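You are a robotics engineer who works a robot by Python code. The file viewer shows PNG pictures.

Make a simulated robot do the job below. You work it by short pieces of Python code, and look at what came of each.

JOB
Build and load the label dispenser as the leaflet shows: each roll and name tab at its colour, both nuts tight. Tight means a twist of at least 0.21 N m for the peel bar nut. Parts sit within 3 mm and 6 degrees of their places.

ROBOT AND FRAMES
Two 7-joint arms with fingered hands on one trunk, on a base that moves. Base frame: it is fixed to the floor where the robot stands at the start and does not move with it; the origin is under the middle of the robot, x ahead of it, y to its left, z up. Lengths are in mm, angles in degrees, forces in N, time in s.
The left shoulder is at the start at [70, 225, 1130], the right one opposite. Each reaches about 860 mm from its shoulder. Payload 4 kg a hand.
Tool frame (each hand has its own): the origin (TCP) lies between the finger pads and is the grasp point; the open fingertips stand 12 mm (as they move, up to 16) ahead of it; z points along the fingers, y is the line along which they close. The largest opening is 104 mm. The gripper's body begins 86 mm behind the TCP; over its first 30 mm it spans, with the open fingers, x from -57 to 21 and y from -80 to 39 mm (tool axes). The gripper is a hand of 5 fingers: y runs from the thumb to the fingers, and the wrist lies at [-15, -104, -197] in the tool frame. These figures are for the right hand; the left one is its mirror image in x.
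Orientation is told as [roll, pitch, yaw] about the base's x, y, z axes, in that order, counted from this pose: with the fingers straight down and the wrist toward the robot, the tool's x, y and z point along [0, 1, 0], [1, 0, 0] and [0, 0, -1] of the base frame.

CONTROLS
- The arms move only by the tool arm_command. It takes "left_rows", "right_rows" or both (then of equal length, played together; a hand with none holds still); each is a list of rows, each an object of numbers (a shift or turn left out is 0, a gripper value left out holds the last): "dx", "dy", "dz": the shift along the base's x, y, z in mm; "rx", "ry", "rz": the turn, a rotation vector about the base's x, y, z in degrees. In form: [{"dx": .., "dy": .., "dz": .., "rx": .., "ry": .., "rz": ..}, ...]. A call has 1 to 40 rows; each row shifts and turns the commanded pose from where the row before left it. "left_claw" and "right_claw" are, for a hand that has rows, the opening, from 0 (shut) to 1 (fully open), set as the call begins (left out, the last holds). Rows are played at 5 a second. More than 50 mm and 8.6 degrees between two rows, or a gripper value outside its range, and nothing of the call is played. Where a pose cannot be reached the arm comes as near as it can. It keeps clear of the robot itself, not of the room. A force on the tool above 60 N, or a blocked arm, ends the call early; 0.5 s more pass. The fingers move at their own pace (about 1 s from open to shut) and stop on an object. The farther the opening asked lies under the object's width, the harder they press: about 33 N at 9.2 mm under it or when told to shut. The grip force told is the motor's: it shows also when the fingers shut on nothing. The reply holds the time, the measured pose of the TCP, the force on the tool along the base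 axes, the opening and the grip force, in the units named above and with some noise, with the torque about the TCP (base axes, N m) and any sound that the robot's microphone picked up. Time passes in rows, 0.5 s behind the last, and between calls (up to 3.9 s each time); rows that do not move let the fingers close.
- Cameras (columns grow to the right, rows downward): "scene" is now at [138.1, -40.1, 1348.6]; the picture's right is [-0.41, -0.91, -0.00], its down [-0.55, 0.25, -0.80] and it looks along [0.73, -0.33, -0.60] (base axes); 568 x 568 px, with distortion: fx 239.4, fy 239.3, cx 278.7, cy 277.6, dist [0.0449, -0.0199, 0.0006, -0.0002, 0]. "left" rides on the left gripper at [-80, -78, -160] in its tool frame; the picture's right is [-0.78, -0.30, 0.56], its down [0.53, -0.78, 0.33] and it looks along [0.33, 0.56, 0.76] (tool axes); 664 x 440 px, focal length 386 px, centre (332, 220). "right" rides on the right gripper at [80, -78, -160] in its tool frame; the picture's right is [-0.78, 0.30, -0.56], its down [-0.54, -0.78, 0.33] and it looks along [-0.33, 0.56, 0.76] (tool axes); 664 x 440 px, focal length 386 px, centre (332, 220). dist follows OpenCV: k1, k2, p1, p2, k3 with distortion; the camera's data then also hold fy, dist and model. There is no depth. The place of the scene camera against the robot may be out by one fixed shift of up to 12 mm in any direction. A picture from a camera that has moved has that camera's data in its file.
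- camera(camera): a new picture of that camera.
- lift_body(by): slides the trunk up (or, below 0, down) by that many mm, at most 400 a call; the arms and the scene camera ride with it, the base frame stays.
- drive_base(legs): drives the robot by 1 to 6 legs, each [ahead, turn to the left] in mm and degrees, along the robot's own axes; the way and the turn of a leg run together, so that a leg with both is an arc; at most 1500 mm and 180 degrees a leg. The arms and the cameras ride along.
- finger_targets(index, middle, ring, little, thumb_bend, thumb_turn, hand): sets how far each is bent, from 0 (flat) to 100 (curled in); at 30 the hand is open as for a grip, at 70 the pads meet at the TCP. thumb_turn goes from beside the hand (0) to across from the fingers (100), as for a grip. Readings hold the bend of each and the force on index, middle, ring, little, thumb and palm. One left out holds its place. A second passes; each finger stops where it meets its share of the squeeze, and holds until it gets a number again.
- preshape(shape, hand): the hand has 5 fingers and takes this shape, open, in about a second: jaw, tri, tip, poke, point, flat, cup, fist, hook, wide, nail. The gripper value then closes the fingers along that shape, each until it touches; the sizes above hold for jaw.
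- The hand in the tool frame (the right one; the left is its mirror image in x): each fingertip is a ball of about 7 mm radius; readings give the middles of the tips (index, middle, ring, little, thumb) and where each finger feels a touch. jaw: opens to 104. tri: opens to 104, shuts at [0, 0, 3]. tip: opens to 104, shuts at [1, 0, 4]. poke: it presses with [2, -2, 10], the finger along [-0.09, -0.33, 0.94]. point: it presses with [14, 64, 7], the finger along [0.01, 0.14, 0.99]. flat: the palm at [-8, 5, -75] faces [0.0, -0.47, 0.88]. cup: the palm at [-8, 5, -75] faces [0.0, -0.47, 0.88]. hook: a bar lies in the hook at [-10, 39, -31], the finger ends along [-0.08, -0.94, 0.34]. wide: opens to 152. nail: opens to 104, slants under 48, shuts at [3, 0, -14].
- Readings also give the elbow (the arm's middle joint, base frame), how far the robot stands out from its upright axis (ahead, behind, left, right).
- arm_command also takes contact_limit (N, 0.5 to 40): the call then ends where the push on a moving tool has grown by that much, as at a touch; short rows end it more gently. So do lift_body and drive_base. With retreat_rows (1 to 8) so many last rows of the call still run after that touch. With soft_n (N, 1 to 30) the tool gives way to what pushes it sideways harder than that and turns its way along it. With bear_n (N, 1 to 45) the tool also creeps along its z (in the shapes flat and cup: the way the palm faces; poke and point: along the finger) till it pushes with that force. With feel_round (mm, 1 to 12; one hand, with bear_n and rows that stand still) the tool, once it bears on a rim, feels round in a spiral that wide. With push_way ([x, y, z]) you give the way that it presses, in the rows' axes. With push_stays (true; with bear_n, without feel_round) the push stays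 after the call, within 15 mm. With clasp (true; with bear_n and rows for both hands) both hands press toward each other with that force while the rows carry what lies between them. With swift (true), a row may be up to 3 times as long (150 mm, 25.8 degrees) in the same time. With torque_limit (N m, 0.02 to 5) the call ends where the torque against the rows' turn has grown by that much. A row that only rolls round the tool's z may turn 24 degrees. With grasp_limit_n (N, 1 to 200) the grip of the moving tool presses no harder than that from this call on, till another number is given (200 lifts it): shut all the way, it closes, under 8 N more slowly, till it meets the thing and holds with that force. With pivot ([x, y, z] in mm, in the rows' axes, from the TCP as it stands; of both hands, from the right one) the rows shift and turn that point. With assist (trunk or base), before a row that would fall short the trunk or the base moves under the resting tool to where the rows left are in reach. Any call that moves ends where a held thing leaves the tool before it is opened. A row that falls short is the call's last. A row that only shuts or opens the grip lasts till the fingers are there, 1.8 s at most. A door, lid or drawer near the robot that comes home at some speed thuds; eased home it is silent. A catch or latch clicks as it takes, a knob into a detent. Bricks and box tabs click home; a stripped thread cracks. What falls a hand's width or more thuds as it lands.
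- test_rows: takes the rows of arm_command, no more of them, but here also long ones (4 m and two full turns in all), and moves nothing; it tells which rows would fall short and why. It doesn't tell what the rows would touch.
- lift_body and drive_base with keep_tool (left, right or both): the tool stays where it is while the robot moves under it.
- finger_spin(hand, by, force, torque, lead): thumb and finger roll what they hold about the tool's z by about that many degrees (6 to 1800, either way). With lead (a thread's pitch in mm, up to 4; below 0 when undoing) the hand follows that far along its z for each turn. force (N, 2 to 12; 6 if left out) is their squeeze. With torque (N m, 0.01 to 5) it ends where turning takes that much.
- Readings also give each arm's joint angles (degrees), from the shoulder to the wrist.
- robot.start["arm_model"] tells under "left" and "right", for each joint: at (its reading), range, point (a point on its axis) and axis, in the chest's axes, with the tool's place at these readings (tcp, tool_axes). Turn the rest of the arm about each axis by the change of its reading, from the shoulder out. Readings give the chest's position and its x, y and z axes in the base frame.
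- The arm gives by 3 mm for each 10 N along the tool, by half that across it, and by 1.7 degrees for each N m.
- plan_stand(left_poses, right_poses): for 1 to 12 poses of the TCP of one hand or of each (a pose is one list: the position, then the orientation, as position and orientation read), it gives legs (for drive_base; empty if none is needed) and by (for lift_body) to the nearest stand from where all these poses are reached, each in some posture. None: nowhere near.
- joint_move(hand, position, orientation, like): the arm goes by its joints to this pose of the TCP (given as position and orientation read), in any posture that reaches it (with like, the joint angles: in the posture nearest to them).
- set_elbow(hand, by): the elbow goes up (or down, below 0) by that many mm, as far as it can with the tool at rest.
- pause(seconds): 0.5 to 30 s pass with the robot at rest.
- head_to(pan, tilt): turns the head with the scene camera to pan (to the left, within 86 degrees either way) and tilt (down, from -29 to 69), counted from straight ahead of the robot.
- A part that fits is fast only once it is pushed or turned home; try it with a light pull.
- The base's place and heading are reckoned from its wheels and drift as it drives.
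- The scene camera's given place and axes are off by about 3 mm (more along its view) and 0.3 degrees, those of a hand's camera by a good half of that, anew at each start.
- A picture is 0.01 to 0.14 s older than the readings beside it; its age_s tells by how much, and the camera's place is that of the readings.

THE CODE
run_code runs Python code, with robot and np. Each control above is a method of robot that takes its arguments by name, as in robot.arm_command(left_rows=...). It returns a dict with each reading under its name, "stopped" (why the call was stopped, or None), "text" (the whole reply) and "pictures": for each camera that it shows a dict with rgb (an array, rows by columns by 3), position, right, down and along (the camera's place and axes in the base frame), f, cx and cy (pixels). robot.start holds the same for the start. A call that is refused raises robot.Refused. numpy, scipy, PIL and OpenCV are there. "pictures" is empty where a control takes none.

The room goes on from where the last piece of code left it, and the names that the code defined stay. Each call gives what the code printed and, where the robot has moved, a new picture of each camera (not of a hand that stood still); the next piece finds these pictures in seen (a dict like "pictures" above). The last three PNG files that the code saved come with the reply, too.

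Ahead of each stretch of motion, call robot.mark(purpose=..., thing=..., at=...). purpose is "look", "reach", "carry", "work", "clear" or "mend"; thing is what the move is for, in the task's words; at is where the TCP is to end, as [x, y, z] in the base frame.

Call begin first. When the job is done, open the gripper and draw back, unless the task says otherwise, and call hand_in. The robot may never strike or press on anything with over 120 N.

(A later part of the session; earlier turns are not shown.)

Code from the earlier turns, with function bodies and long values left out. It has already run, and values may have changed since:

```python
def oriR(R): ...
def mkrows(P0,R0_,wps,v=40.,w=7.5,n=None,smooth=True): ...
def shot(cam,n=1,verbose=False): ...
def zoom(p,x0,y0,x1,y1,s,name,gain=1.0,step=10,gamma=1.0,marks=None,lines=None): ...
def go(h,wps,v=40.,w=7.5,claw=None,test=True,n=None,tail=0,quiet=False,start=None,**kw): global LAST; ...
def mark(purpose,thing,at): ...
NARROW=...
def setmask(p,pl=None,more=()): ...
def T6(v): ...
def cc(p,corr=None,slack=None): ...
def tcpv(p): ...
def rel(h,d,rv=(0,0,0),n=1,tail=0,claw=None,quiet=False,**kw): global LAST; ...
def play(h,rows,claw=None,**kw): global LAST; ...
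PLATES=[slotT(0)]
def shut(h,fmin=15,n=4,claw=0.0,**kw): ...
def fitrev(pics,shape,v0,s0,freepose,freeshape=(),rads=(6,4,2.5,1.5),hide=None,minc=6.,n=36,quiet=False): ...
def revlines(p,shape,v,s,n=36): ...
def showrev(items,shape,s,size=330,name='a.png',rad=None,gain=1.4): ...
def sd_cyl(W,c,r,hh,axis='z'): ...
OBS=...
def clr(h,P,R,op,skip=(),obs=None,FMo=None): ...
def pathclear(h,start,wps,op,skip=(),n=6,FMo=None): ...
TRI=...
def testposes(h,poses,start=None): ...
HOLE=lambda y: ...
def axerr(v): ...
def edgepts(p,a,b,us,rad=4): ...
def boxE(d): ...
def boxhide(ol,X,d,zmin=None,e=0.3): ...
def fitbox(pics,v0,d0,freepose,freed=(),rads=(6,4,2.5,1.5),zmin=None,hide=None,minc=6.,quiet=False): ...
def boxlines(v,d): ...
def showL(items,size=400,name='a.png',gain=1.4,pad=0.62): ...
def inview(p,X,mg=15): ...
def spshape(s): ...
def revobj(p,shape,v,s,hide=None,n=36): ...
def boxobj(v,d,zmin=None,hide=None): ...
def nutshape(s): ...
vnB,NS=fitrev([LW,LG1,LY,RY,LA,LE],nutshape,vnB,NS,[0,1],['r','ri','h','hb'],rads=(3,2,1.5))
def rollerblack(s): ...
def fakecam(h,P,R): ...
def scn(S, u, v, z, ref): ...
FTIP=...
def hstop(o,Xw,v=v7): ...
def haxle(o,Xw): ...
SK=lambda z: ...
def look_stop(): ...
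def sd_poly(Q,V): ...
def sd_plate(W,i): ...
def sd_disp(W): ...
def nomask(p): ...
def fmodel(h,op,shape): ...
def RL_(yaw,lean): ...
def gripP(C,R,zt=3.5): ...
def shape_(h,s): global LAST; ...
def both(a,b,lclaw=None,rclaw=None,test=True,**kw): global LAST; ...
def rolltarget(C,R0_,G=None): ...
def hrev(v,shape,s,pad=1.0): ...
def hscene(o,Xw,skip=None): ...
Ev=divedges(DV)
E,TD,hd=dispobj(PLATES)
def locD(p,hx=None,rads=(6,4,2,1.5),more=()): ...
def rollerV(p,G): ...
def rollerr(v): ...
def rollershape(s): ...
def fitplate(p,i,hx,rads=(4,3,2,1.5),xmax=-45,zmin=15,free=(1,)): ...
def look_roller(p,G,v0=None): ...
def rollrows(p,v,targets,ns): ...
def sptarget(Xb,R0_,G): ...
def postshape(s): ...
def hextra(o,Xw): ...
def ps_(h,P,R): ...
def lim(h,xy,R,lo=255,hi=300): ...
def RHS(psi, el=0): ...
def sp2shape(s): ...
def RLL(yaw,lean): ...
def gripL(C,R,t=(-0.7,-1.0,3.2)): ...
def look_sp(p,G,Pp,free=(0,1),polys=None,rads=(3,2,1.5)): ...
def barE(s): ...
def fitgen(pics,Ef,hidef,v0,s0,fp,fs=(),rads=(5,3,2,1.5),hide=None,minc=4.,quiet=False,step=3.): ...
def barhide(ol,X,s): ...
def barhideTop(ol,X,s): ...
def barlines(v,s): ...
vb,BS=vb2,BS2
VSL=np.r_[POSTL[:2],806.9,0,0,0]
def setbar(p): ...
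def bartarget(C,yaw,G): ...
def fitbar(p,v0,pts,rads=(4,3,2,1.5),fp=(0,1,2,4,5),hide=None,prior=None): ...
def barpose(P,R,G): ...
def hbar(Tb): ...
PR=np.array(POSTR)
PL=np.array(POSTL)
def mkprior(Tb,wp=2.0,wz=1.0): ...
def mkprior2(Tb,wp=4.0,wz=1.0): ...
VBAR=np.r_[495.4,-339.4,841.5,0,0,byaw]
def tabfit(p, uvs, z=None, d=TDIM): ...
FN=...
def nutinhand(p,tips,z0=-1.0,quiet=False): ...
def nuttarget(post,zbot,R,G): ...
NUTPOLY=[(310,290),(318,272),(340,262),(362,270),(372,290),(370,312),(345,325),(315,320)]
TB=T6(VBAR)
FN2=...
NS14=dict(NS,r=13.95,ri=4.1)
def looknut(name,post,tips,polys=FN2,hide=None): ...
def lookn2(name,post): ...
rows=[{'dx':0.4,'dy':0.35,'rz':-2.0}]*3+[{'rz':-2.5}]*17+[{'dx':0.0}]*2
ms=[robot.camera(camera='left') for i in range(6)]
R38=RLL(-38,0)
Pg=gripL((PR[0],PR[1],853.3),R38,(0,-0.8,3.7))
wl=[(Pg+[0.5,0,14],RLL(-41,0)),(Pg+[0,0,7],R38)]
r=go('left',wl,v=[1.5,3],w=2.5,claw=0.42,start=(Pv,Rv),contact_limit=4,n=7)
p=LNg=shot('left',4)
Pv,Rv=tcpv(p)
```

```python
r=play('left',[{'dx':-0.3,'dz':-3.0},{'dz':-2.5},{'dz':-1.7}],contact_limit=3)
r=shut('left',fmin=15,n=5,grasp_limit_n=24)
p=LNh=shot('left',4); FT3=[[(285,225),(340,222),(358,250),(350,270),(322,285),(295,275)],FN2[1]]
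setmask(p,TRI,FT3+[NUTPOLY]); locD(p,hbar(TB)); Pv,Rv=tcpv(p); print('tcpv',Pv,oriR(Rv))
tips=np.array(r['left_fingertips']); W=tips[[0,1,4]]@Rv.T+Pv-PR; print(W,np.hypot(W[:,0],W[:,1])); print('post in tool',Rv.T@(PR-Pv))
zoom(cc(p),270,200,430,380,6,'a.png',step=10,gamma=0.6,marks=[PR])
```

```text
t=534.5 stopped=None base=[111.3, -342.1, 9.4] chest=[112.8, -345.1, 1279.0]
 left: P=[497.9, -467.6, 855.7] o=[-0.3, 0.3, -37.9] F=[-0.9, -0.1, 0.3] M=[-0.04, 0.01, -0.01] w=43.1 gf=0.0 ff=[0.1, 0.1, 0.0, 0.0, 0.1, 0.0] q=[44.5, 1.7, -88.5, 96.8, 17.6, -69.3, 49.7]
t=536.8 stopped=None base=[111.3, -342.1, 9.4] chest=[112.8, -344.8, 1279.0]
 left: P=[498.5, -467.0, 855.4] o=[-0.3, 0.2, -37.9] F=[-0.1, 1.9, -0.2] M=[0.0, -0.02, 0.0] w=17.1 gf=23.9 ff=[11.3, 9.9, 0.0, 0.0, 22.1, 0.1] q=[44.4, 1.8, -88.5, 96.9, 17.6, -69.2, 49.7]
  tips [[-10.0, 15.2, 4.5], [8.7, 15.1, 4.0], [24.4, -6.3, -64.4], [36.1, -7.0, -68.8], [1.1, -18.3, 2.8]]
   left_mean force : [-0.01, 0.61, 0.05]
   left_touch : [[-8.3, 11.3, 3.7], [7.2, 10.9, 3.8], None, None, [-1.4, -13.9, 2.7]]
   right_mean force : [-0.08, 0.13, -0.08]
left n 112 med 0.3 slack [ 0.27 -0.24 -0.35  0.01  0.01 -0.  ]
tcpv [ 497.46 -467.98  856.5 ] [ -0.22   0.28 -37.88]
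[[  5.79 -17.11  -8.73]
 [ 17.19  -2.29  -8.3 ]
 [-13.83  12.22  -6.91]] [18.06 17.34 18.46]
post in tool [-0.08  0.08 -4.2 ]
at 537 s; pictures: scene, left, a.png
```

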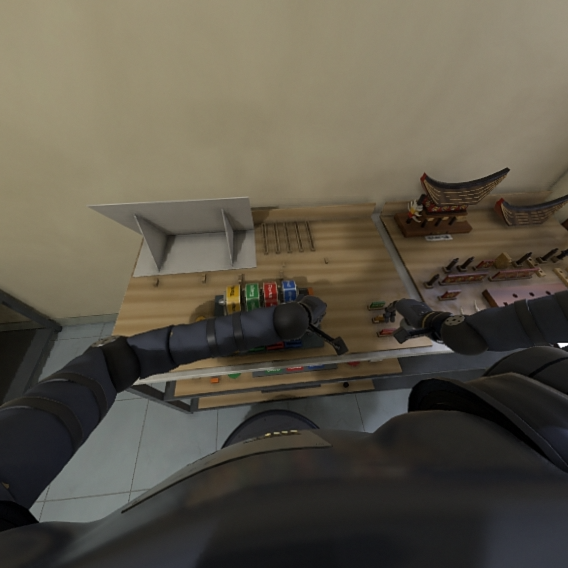

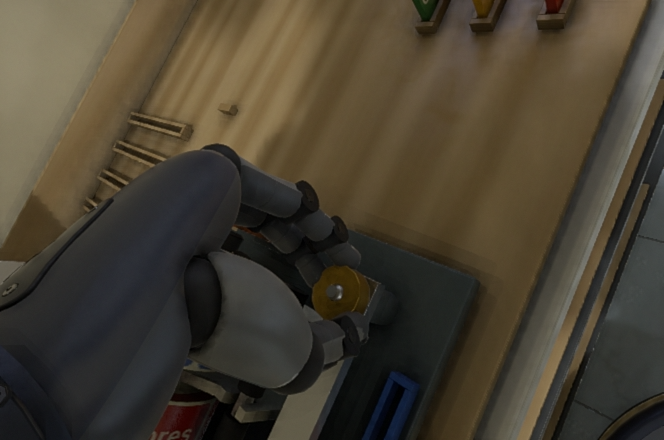

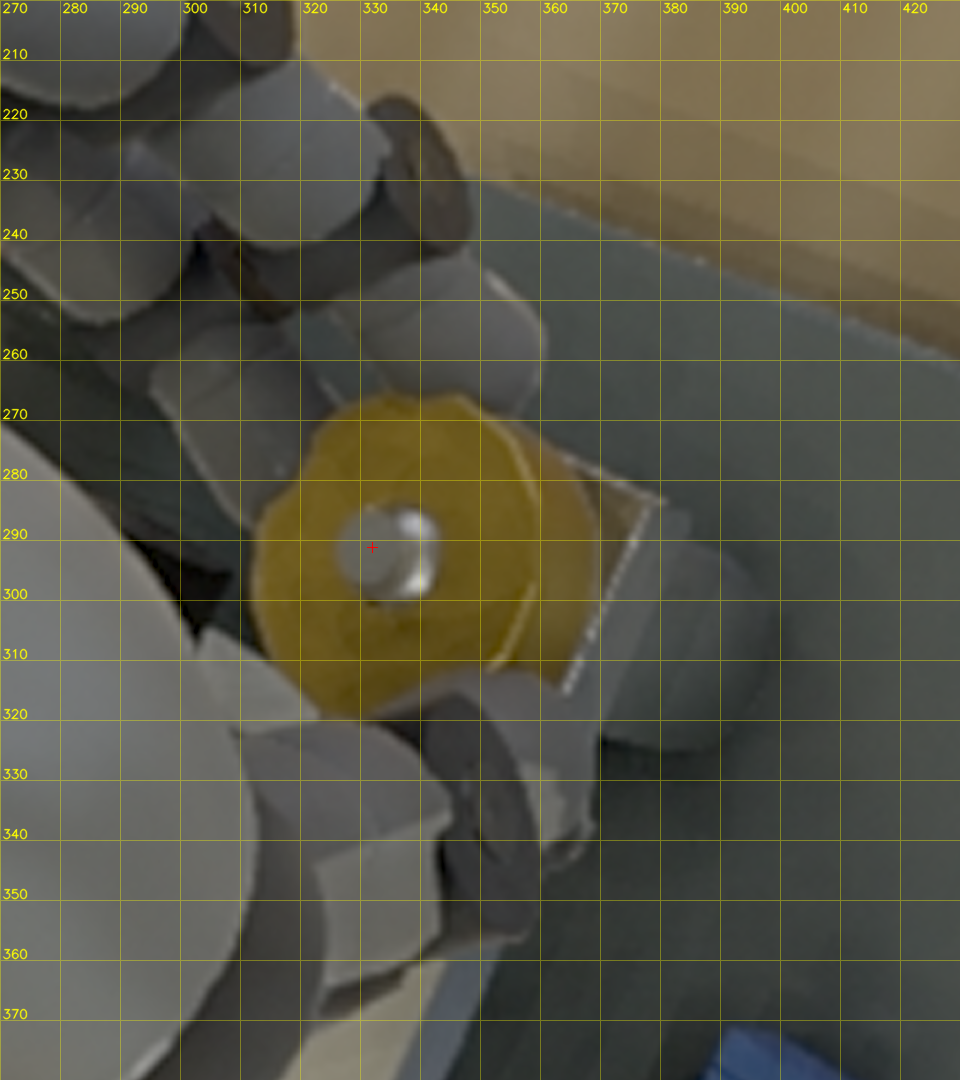

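```python
mark('work','brass nut A on the right post',(498,-468,856))
rows=[{'rz':-2.0}]*22+[{'dx':0.0}]*2
r=play('left',rows,torque_limit=0.28)
tips=np.array(r['left_fingertips']); print(tips[[0,1,4]])
p=LNi=shot('left',4); setmask(p,TRI,FT3+[NUTPOLY]); locD(p,hbar(TB)); Pv,Rv=tcpv(p); print('tcpv',Pv,oriR(Rv)); print('post in tool',Rv.T@(PR-Pv))
zoom(cc(p),270,200,430,380,6,'a.png',step=10,gamma=0.6,marks=[PR])
```

```text
t=540.7 stopped=stopped in row 14 (left hand): the torque grew by the amount asked; the commanded pose is now the measured one base=[111.3, -342.1, 9.4] chest=[112.9, -344.9, 1279.3]
 left: P=[501.1, -466.5, 854.4] o=[0.0, 0.1, -63.6] F=[1.6, 1.6, -0.7] M=[-0.01, 0.03, 0.3] w=17.6 gf=23.9 ff=[13.8, 20.6, 0.1, 0.0, 25.3, 0.0] q=[53.2, 4.8, -92.5, 93.6, 39.5, -52.6, 22.9]
   left_touch : [[-6.6, 12.7, 4.5], [6.8, 10.1, 3.1], None, None, [-0.9, -12.7, 1.8]]
   stopped in row 14 (left hand) : the torque grew by the amount asked; the commanded pose is now the measured one
[[ -8.2  17.4   4.1]
 [  8.8  12.5   3.2]
 [ -2.3 -17.6   2.9]]
left n 107 med 0.35 slack [-0.62 -0.12 -1.68  0.08  0.02  0.07]
tcpv [ 499.7  -466.77  857.08] [ -0.03  -0.05 -63.76]
post in tool [-2.56  0.22 -3.62]
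at 541 s; pictures: scene, left, a.png
```

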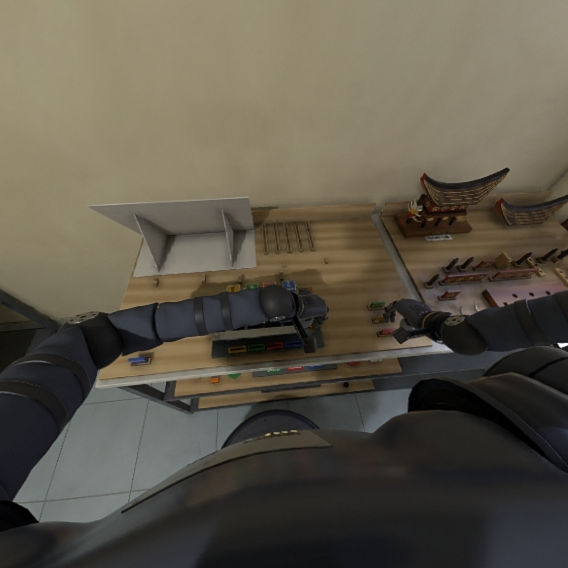

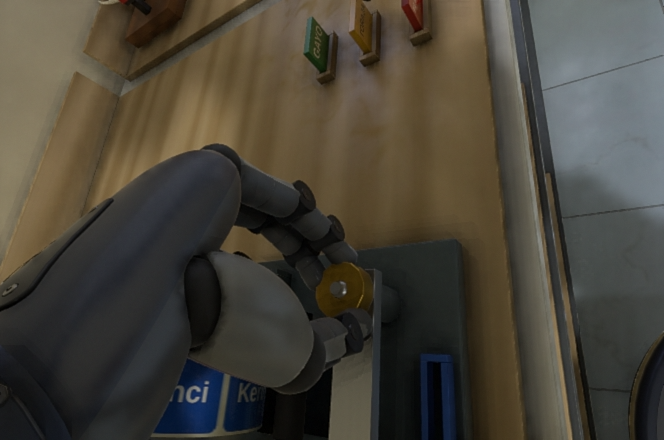

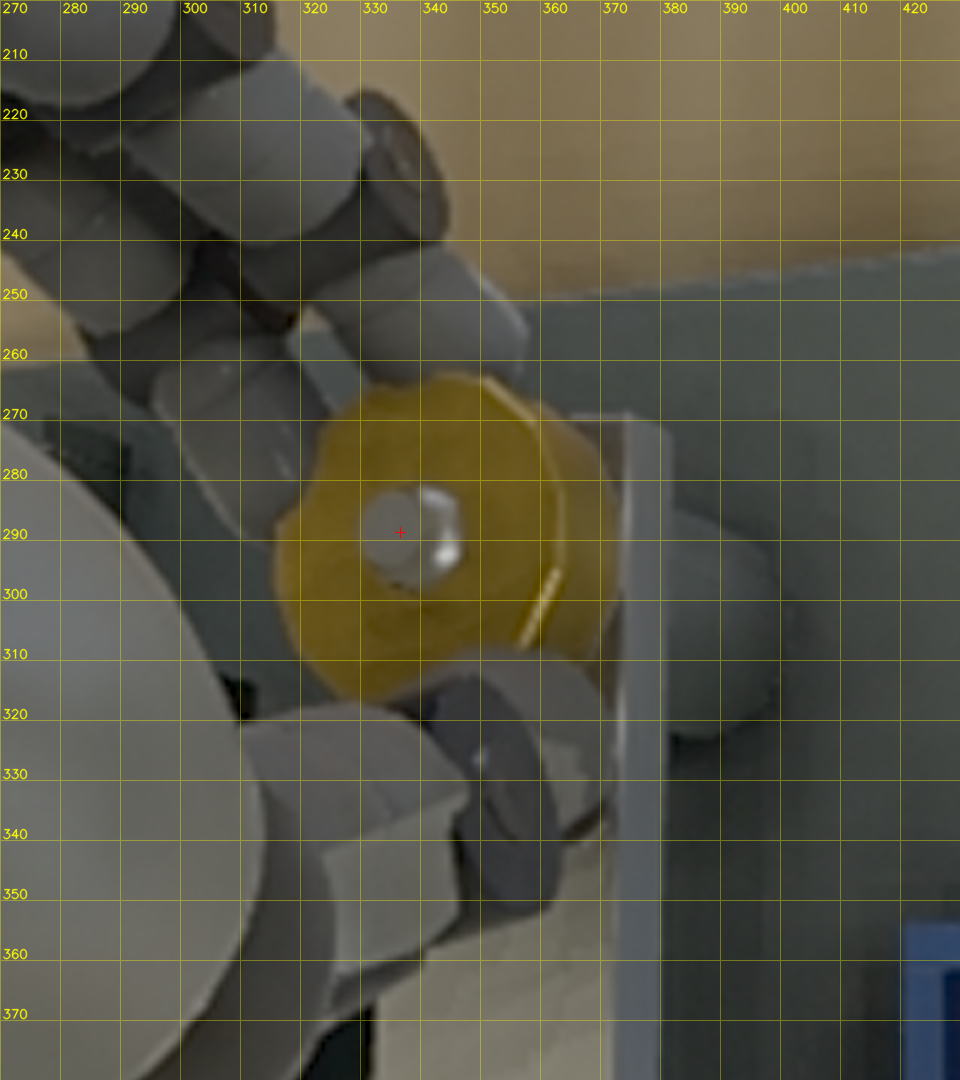

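```python
OBS['nutR']=lambda W:sd_cyl(W,(PR[0],PR[1],853.3),14,4.6)
OBS.pop('nutA',None)
for yaw in (-30,-10,0,15,30):
    R=RLL(yaw,0); Pq=gripL((560.4,-150.35,803.7),R); print(yaw,clr('left',Pq,R,38,FMo=fmodel('left',38,'tip'),skip=('nutB','table')),clr('left',Pq+[0,0,45],R,104,FMo=fmodel('left',104,'tip'),skip=('nutB','table')))
RB0=RLL(0,0); PB=gripL((560.4,-150.35,803.7),RB0)
wl=[(Pv+[0,0,3],Rv),(Pv+[-2,1,26],RLL(-60,0)),(np.array([478,-400,897.]),RLL(-48,0)),(np.array([482,-250,899.]),RLL(-22,0)),(np.array([530,-160,885.]),RLL(-6,0)),(PB+[0,0,45],RB0)]
print(pathclear('left',(Pv,Rv),wl[1:],44,FMo=fmodel('left',44,'tri'),skip=('nutR','bar')))
for yaw in (50,65,80,90):
    R=RLL(yaw,0); Pq=gripL((PL[0],PL[1],853),R,(0,-1,3.6))
    print(yaw,clr('left',Pq,R,42,FMo=fmodel('left',42,'tri'),skip=('postL','bar','spL','nutB')),testposes('left',[(w[0],w[1]) for w in wl]+[(PB,RB0),(PB+[0,0,70],RLL(15,0)),(Pq+[0,0,30],R),(Pq,R)])[:200])
```

```text
-30 (12.4, 'base', 1) (24.9, 'axle', 3)
-10 (22.7, 'base', 1) (41.5, 'base', 0)
0 (28.5, 'base', 1) (41.1, 'bar', 24)
15 (24.3, 'base', 24) (25.9, 'bar', 24)
30 (17.8, 'base', 24) (12.4, 'bar', 24)
(13.2, 'yellow', 1, 3, np.float64(0.33))
50 (19.9, 'roller', 0) every row is in reach
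65 (22.5, 'pl0', 24) every row is in reach
80 (15.5, 'pl0', 24) every row is in reach
90 (10.6, 'pl0', 24) left hand would fall short: row 9 (row 9: joint 6, 7 at its end (1 is at the shoulder); short by 4.0 mm and 2.0 degrees; another posture of the arm reaches the last pose; with assist the robot looks f
at 541 s; pictures: scene
```

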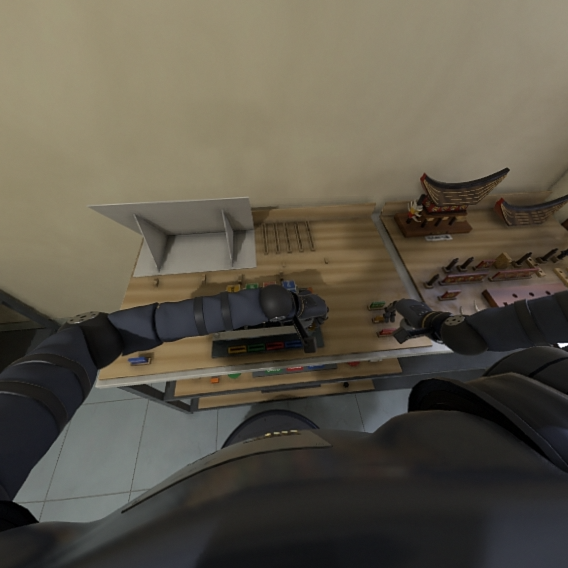

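```python
mark('clear','brass nut A on the right post',Pv+[-2,1,26])
P0,R0=Pv,Rv
wl1=[(Pv+[-0.5,-0.3,0.3],RLL(-61,0)),(Pv+[-1,-0.5,4],RLL(-60,0)),(Pv+[-2,1,26],RLL(-58,0))]
rows=mkrows(P0,R0,wl1,v=[0.3,4,11]); print(len(rows))
r=play('left',rows,claw=0.42)
LNj=shot('left',4)
mark('reach','brass nut B',PB)
wl=[(np.array([478,-400,897.]),RLL(-46,0)),(np.array([482,-250,899.]),RLL(-22,0)),(np.array([530,-160,885.]),RLL(-6,0)),(PB+[0,0,42],RB0)]
r=go('left',wl,v=[30,42,38,20])
r=shape_('left','tip')
LNk=shot('left',4)
p=LNj; setmask(p,TRI,FT3+[NUTPOLY]); locD(p,hbar(TB)); zoom(cc(p),290,220,450,380,6,'a.png',step=10,gamma=0.6,marks=[PR],lines=revlines(p,nutshape,np.r_[PR[:2],843.3,0,0,0],NS14)+barlines(VBAR,BS))
```

```text
7
t=542.6 stopped=None base=[111.3, -342.1, 9.4] chest=[112.8, -345.1, 1279.3]
 left: P=[498.4, -465.8, 882.2] o=[0.0, 0.3, -58.2] F=[0.4, 0.3, -0.6] M=[-0.03, 0.0, -0.01] w=44.4 gf=0.0 ff=[0.0, 0.0, 0.0, 0.0, 0.1, 0.0] q=[53.1, 4.6, -89.9, 98.2, 35.8, -59.5, 29.9]
t=545.6 stopped=None base=[111.3, -342.1, 9.4] chest=[112.9, -344.7, 1279.3]
 left: P=[561.1, -149.8, 847.5] o=[-0.1, -0.2, 0.0] F=[-0.1, 0.7, 0.5] M=[0.03, 0.0, -0.01] w=44.4 gf=0.1 ff=[0.1, 0.0, 0.1, 0.0, 0.0, 0.0] q=[40.4, 42.4, -75.6, 112.7, 15.5, -67.1, 67.2]
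  true [ 561.69 -148.53  848.95] [-0.11 -0.23  0.02] err [0.29 1.12 0.05]
left n 149 med 0.31 slack [ 0.37 -0.73 -2.16  0.18  0.09  0.15]
at 547 s; pictures: scene, left, a.png
```

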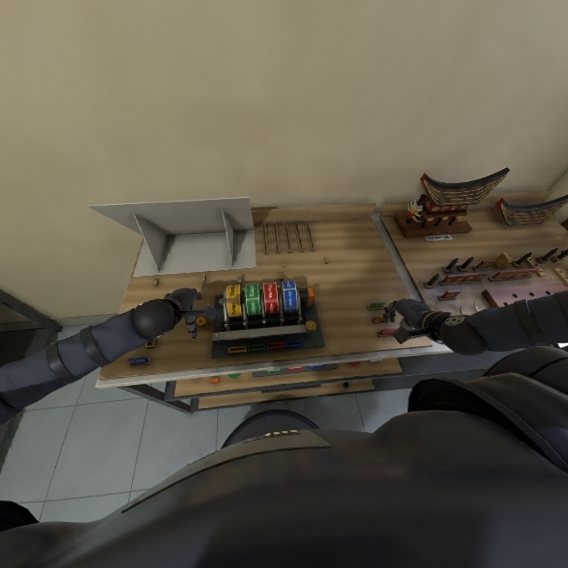

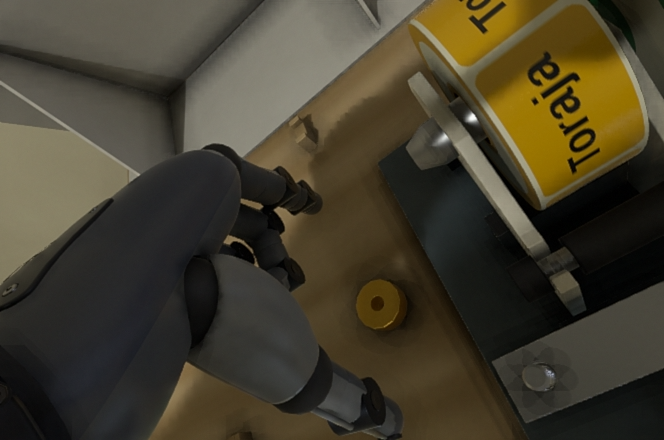

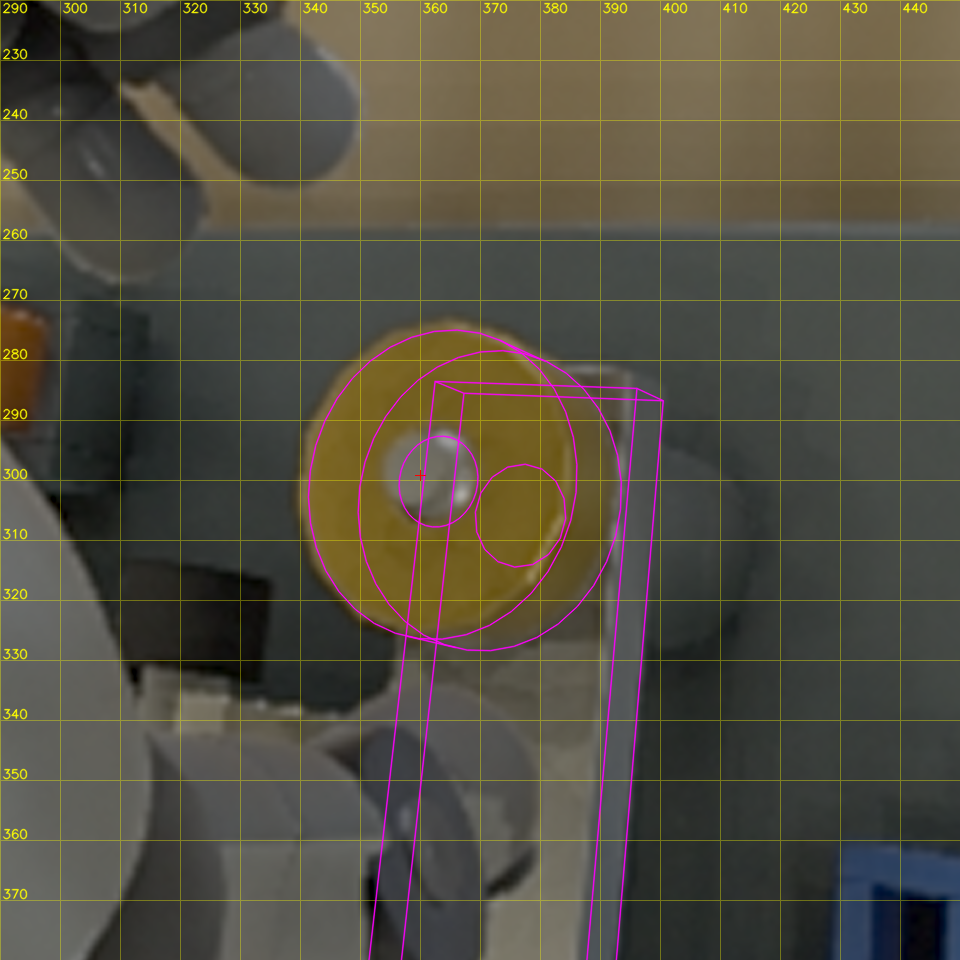

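```python
BS['t']=8.0; VBAR[2]=842.3; TB=T6(VBAR)
p=LNk; setmask(p,None,[[(230,150),(330,185),(325,220),(310,290),(230,290)],[(300,340),(410,400),(410,440),(300,440)]])
locD(p,hbar(TB)); Pv,Rv=tcpv(p); print('tcpv',Pv,oriR(Rv))
vB,_=fitrev([p],nutshape,vnB,NS14,(0,1),rads=(4,2.5,1.5))
PB=gripL((vB[0],vB[1],803.9),RB0,(-0.3,-1.0,3.4)); print(PB)
r=go('left',[(PB+[0,0,20],RB0),(PB+[0,0,8],RB0)],v=[5.5,4],claw=0.35,start=(Pv,Rv),contact_limit=4)
p=LNl=shot('left',4); setmask(p,NARROW,FTIP); locD(p,hbar(TB)); Pv,Rv=tcpv(p); print('tcpv',Pv,oriR(Rv))
vB,_=fitrev([p],nutshape,vnB,NS14,(0,1),rads=(4,2.5,1.5))
PB=gripL((vB[0],vB[1],803.9),Rv,(-0.3,-1.0,3.4)); print('to go',PB-Pv, r['left_fingertips'])
zoom(cc(p),290,220,400,380,6,'a.png',step=10,gamma=0.7,lines=revlines(p,nutshape,vB,NS14))
```

```text
left n 249 med 0.18 slack [ 1.27  2.03  0.04  0.08  0.09 -0.01]
tcpv [ 559.76 -148.11  847.63] [-0.13 -0.32 -0.08]
[ 560.27 -150.53  794.      0.      0.      0.  ] {} sd [0.05 0.05] [(92, 0.15)]
[ 561.27 -150.23  807.3 ]
t=548.5 stopped=None base=[111.3, -342.1, 9.4] chest=[113.7, -344.9, 1278.5]
 left: P=[562.7, -150.3, 816.2] o=[-0.2, 0.3, -0.2] F=[-0.7, 0.4, 0.1] M=[-0.06, 0.0, -0.01] w=33.8 gf=0.0 ff=[0.0, 0.0, 0.0, 0.1, 0.1, 0.1] q=[38.8, 40.6, -77.3, 107.7, 12.9, -63.4, 68.1]
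  true [ 562.12 -150.57  815.86] [-0.    0.31 -0.08] err [ 0.85 -0.33  0.56]
left n 240 med 0.22 slack [ 0.1   1.26 -0.75  0.01  0.03 -0.01]
tcpv [ 560.71 -150.31  815.93] [-0.04  0.31 -0.09]
[ 560.5  -150.47  794.      0.      0.      0.  ] {} sd [0.06 0.06] [(61, 0.16)]
to go [ 0.81  0.14 -8.63] [[0.5, 25.3, 4.1], [9.2, -3.9, -47.0], [24.9, -7.2, -54.7], [36.5, -8.1, -61.4], [-0.4, -26.0, 2.5]]
at 548 s; pictures: scene, left, a.png
```

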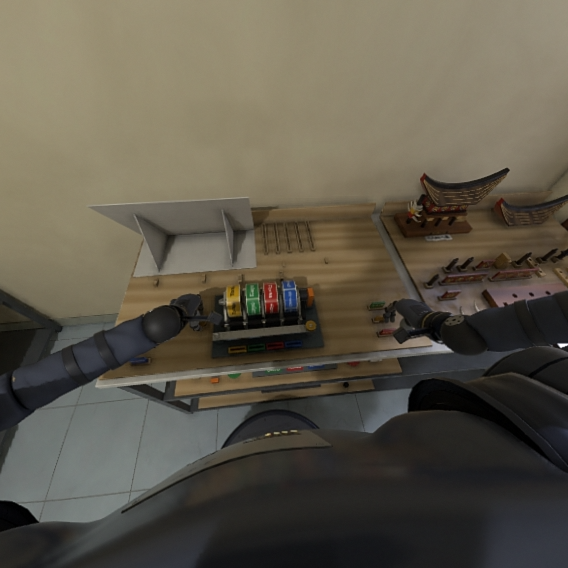

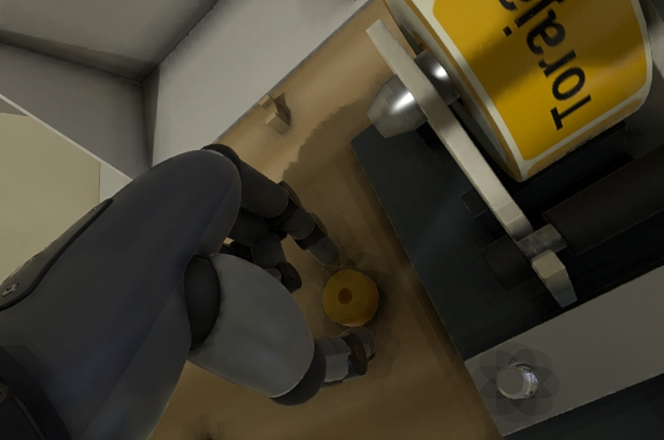

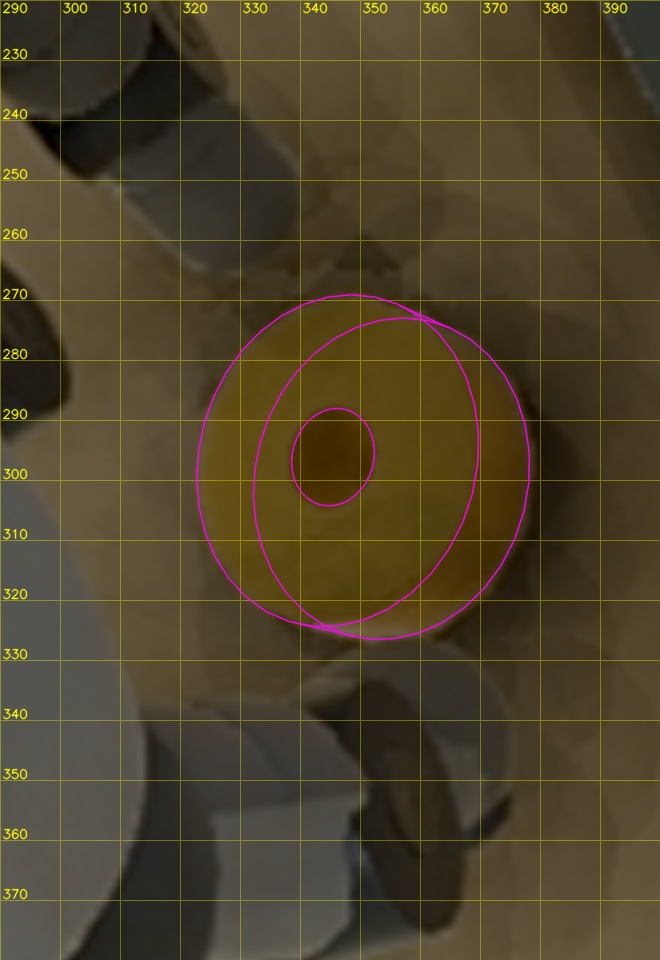

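```python
r=rel('left',(0.5,0.0,-8.3),n=3,contact_limit=3)
r=shut('left',fmin=7,n=4,grasp_limit_n=11)
p=LNm=shot('left',4); setmask(p,NARROW,FN+[NUTPOLY]); locD(p,hbar(TB)); Pv,Rv=tcpv(p); print('tcpv',Pv,oriR(Rv))
tips=np.array(r['left_fingertips']); setmask(p,NARROW,FN); GNB=nutinhand(p,tips); print(GNB)
zoom(cc(p),290,220,400,380,7,'a.png',step=10,gamma=0.7,marks=tips[[0,4]]@Rv.T+Pv)
```

```text
t=549.4 stopped=None base=[111.3, -342.1, 9.4] chest=[113.9, -344.9, 1278.5]
 left: P=[562.9, -151.2, 807.4] o=[-0.1, 0.5, -0.1] F=[0.3, 0.3, -0.8] M=[-0.01, -0.01, -0.04] w=34.0 gf=0.1 ff=[0.1, 0.0, 0.0, 0.0, 0.1, 0.0] q=[38.2, 40.1, -77.4, 106.4, 12.2, -62.4, 68.3]
t=551.3 stopped=None base=[111.3, -342.1, 9.4] chest=[113.9, -344.9, 1278.5]
 left: P=[562.9, -151.3, 807.4] o=[-0.1, 0.3, 0.1] F=[-0.6, 0.4, -0.6] M=[0.02, 0.0, 0.01] w=21.0 gf=11.2 ff=[10.1, 0.1, 0.1, 0.0, 10.3, 0.0] q=[38.2, 40.1, -77.4, 106.4, 12.2, -62.4, 68.3]
  tips [[-0.3, 14.7, 4.3], [8.3, -3.0, -56.9], [25.1, -6.4, -64.4], [36.0, -7.4, -70.4], [-0.1, -20.1, 3.2]]
   left_mean force : [-0.02, 0.02, -0.01]
   left_touch : [[0.2, 11.0, 4.2], None, None, None, [-1.1, -15.4, 2.3]]
   right_mean force : [0.18, -0.05, -0.08]
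left n 233 med 0.26 slack [-0.47  2.33  0.14 -0.02  0.06  0.02]
tcpv [ 561.72 -150.27  807.52] [-0.01  0.33 -0.04]
[-0.85 -2.7  -1.53]
at 551 s; pictures: scene, left, a.png
```

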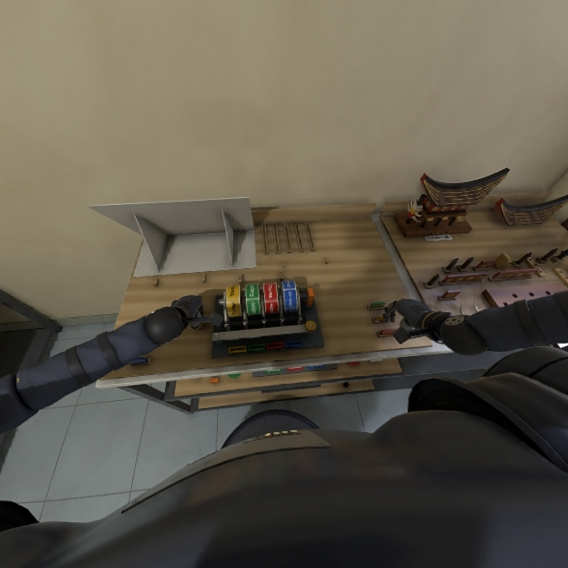

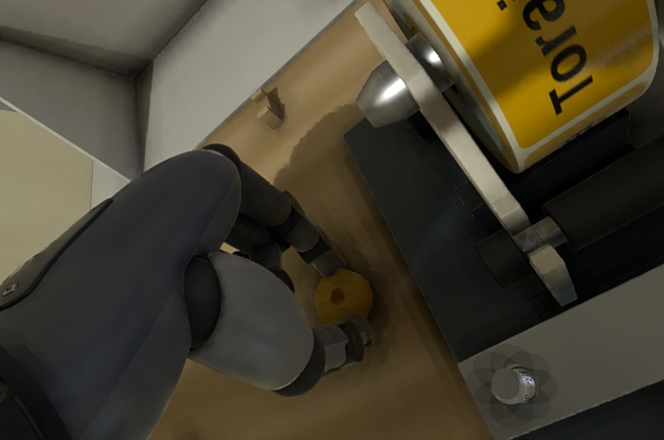

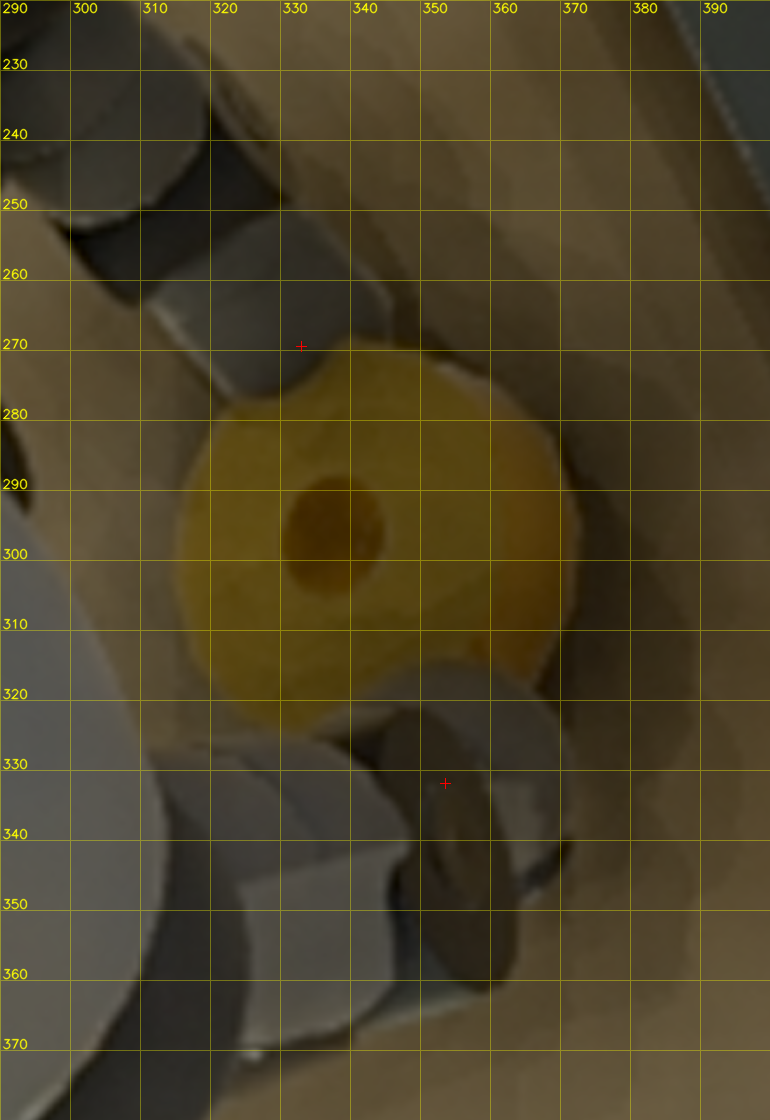

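```python
GNB=np.array([-0.45,-2.3,-0.8]); OBS.pop('nutB',None)
RNL=RLL(66,0); Ph=nuttarget(PL,868,RNL,GNB); print(Ph)
wl=[(Pv+[0,0,12],Rv),(Pv+[-8,0,48],RLL(12,0)),(np.array([525,-172,886.]),RLL(40,0)),(Ph+[4,6,5],RLL(62,0)),(Ph,RNL)]
print(pathclear('left',(Pv,Rv),wl,22,skip=('table',),FMo=fmodel('left',22,'tip')))
mark('carry','brass nut B to the left post',Ph)
r=go('left',wl,v=[7,20,18,16,6],w=7.5,start=(Pv,Rv))
tips=np.array(r['left_fingertips']); print(tips[[0,4]])
p=LNn=shot('left',4); setmask(p,NARROW,FN+[NUTPOLY]); locD(p,hbar(TB),rads=(9,6,4,2,1.5)); Pv,Rv=tcpv(p); print('tcpv',Pv,oriR(Rv))
setmask(p,NARROW,FN); G=nutinhand(p,tips); print(G, Pv+Rv@G-PL)
c=cc(p); L=list(E@TD[1].T+TD[0])+barlines(VBAR,BS)+revlines(p,postshape,VSL,{})
for T2 in PLATES: L+=list(Ev@T2[1].T+T2[0])
L=[l for l in L if ((np.atleast_2d(l)-c['position'])@c['along']>30).all()]
zoom(c,200,100,664,440,2.8,'a.png',step=0,gamma=0.65,lines=L)
zoom(c,295,240,425,365,9,'b.png',step=10,gamma=0.6,marks=[PL,np.r_[PL[:2],842.3]])
```

```text
[ 494.02 -208.72  881.37]
(13.8, 'postL', 24, 4, np.float64(0.83))
t=554.5 stopped=None base=[111.3, -342.1, 9.4] chest=[113.8, -345.3, 1278.6]
 left: P=[494.8, -209.5, 880.0] o=[-0.1, -0.3, 66.0] F=[-0.8, -0.4, -0.6] M=[-0.02, -0.01, 0.0] w=21.2 gf=11.1 ff=[9.9, 0.0, 0.1, 0.0, 9.8, 0.1] q=[63.7, 16.3, -101.9, 109.9, 43.2, -115.5, 153.1]
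  true [ 494.82 -209.42  881.81] [-0.03 -0.26 66.01] err [ 0.79 -0.71  0.44]
   left_touch [[-0.3, 10.8, 4.7], None, None, None, [-1.1, -14.7, 2.8]]
[[ -0.3  14.7   4.3]
 [ -0.1 -20.1   3.2]]
left n 214 med 0.32 slack [-0.82  1.14  0.58  0.07 -0.03 -0.09]
tcpv [ 493.54 -208.95  881.51] [-0.08 -0.36 66.05]
[-0.83 -2.7  -1.11] [-0.31 -0.76 21.91]
at 555 s; pictures: scene, left, a.png, b.png
```

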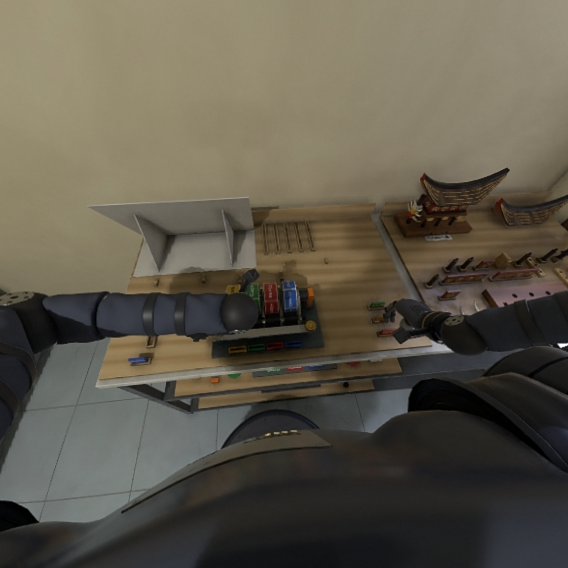

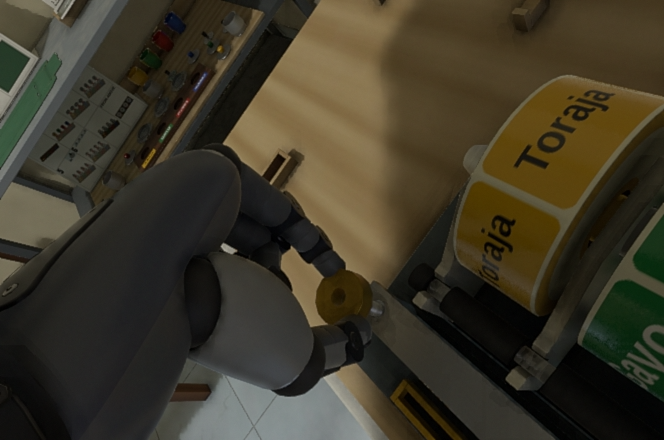

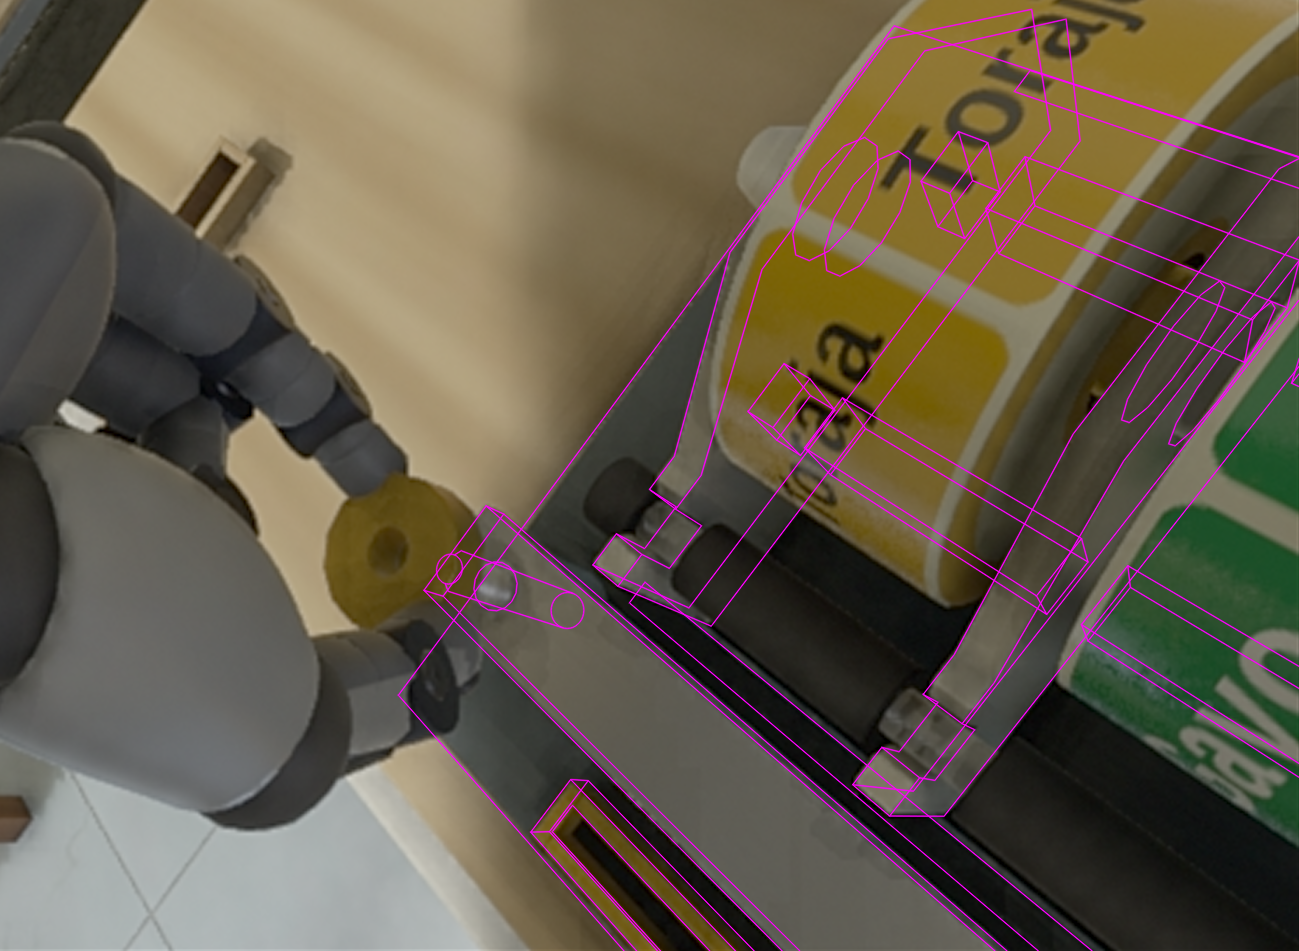

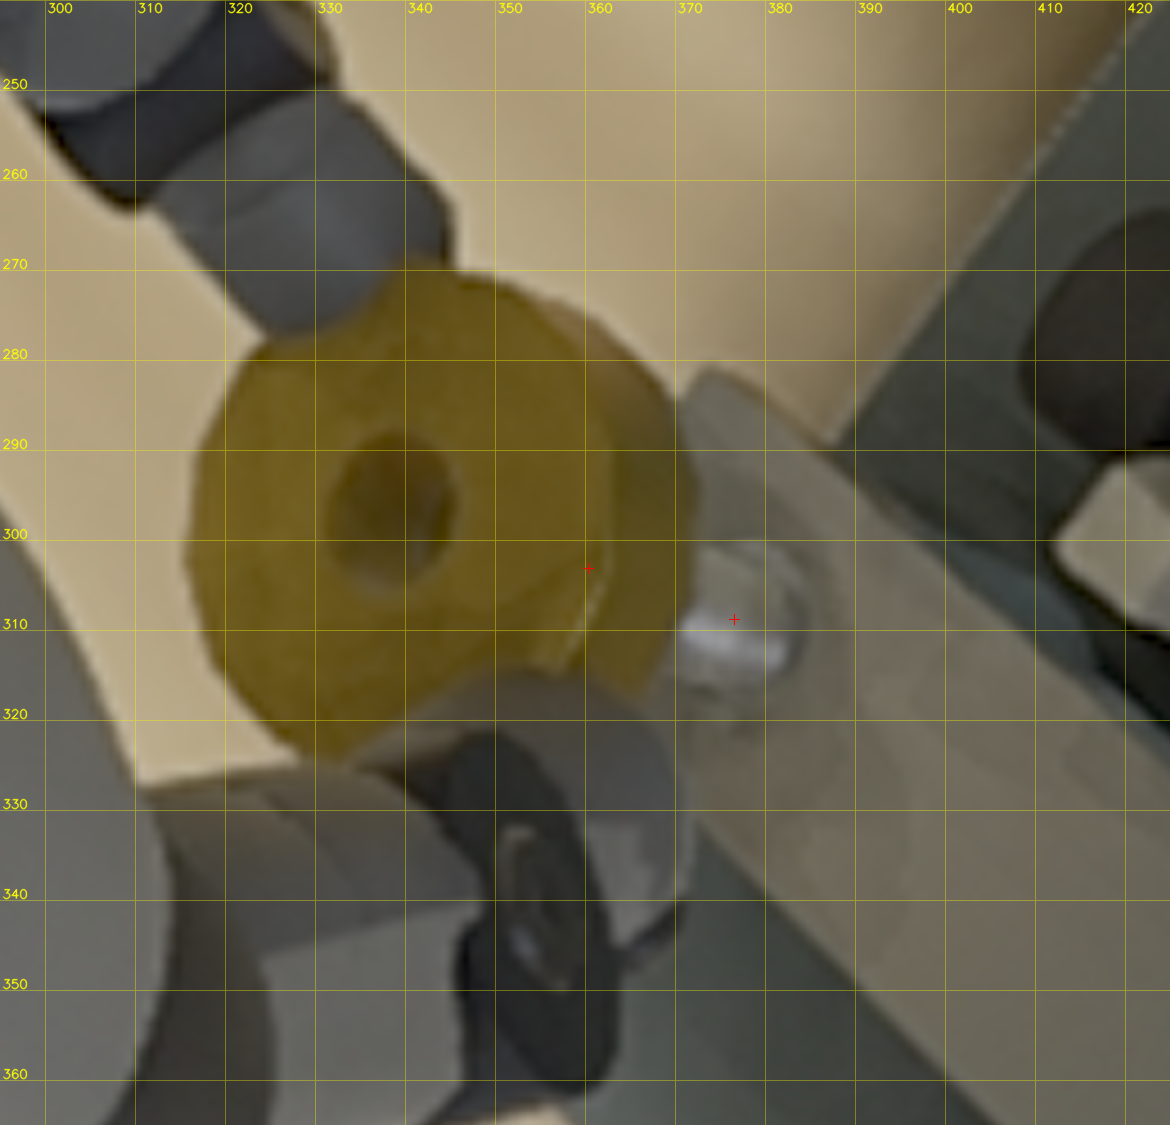

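```python
for q in (LNm,LNn):
    Pq,Rq=tcpv(q); top=Pq+Rq@np.array([-0.45,-2.3,-0.8]); v0=np.r_[top-[0,0,NS['h']],0,0,0]
    v,_=fitrev([q],nutshape,v0,NS14,(0,1,3,4),rads=(3,2,1.5),minc=3)
    T=T6(v); print('axis in tool',Rq.T@T[1][:,2],'top',Rq.T@(T[0]+T[1][:,2]*NS['h']-Pq),'bottom',Rq.T@(T[0]-T[1][:,2]*1-Pq), 'bottom-post',T[0]-T[1][:,2]*1-PL)
showrev([(LNn,v),(LNn,v0)],nutshape,NS14,size=600,gain=2)
```

```text
[ 559.75 -150.85  794.16   -1.33   -0.88    0.  ] {} sd [0.3  0.18 0.77 1.23] [(56, 0.14)]
axis in tool [ 0.02 -0.02 -1.  ] top [-0.25 -2.2  -0.8 ] bottom [-0.6  -1.88 14.37] bottom-post [ 66.26  60.13 -67.54]
[ 493.37 -211.56  868.13   -0.16   -1.15    0.  ] {} sd [0.17 0.24 0.94 0.73] [(63, 0.2)]
axis in tool [ 0.02  0.   -1.  ] top [-0.64 -2.52 -0.8 ] bottom [-0.91 -2.53 14.37] bottom-post [-0.11 -0.56  6.43]
at 555 s; pictures: a.png
```

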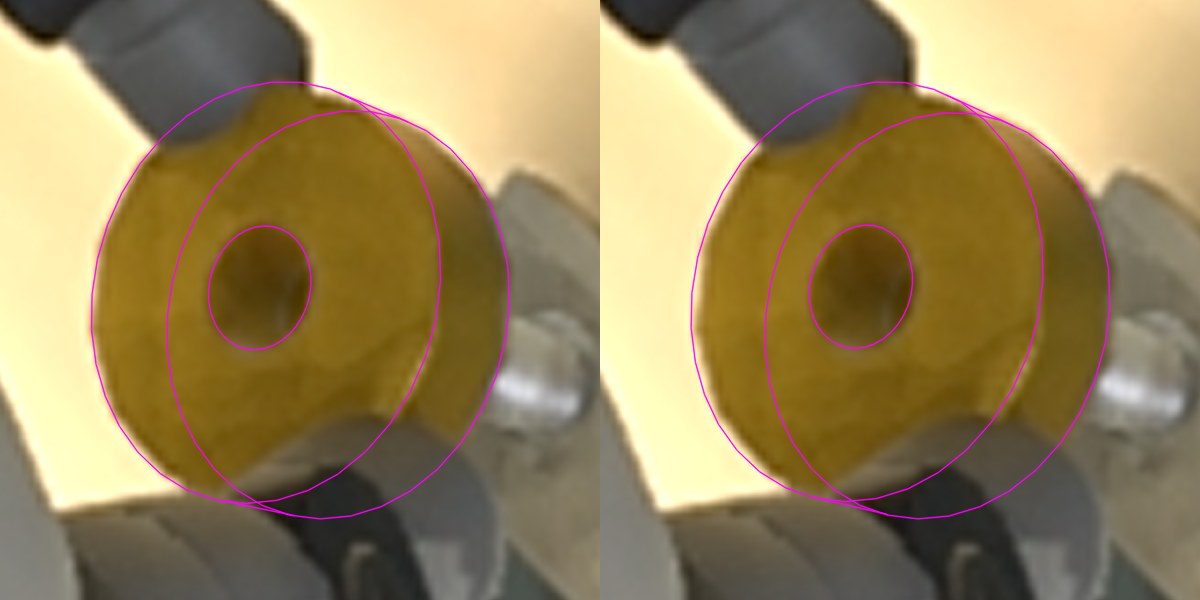

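```python
rows=[{'dx':0.2,'dy':0.6,'dz':-3.0},{'dz':-2.5}]+[{'dz':-1.7}]*4+[{'dz':-2.5}]*2+[{'dz':-1.2}]*6
r=play('left',rows,contact_limit=2)
print(np.array(r['left_fingertips'])[[0,4]])
_=looknut('LNo',PL,np.array(r['left_fingertips']),FN)
```

```text
t=557.4 stopped=stopped in row 12 (left hand): the force on the tool changed by as much as was asked; the commanded pose now lies on the row's line, as far along as the tool got base=[111.3, -342.1, 9.4] chest=[113.6, -345.5, 1279.4]
 left: P=[495.5, -209.9, 862.4] o=[0.0, -0.2, 65.9] F=[1.5, -0.9, -2.1] M=[-0.01, -0.01, 0.02] w=18.9 gf=11.0 ff=[9.2, 0.0, 0.1, 0.0, 10.0, 0.0] q=[62.0, 16.0, -103.1, 107.7, 41.1, -113.5, 152.7]
   left_touch : [[0.2, 11.3, 4.0], None, None, None, [-1.8, -15.4, 3.4]]
   stopped in row 12 (left hand) : the force on the tool changed by as much as was asked; the commanded pose now lies on the row's line, as far along as the tool got
[[ -0.3  14.7   4.3]
 [ -0.1 -20.1   3.2]]
left n 190 med 0.32 slack [-1.17  2.58  0.73  0.08  0.   -0.12]
tcpv [ 493.46 -209.47  861.85] [-0.06 -0.3  65.88] G [-0.63 -2.7  -0.39] top-post [-0.57 -1.19  1.53] bottom z over post top -12.635974123547498
at 557 s; pictures: scene, left, a.png
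```

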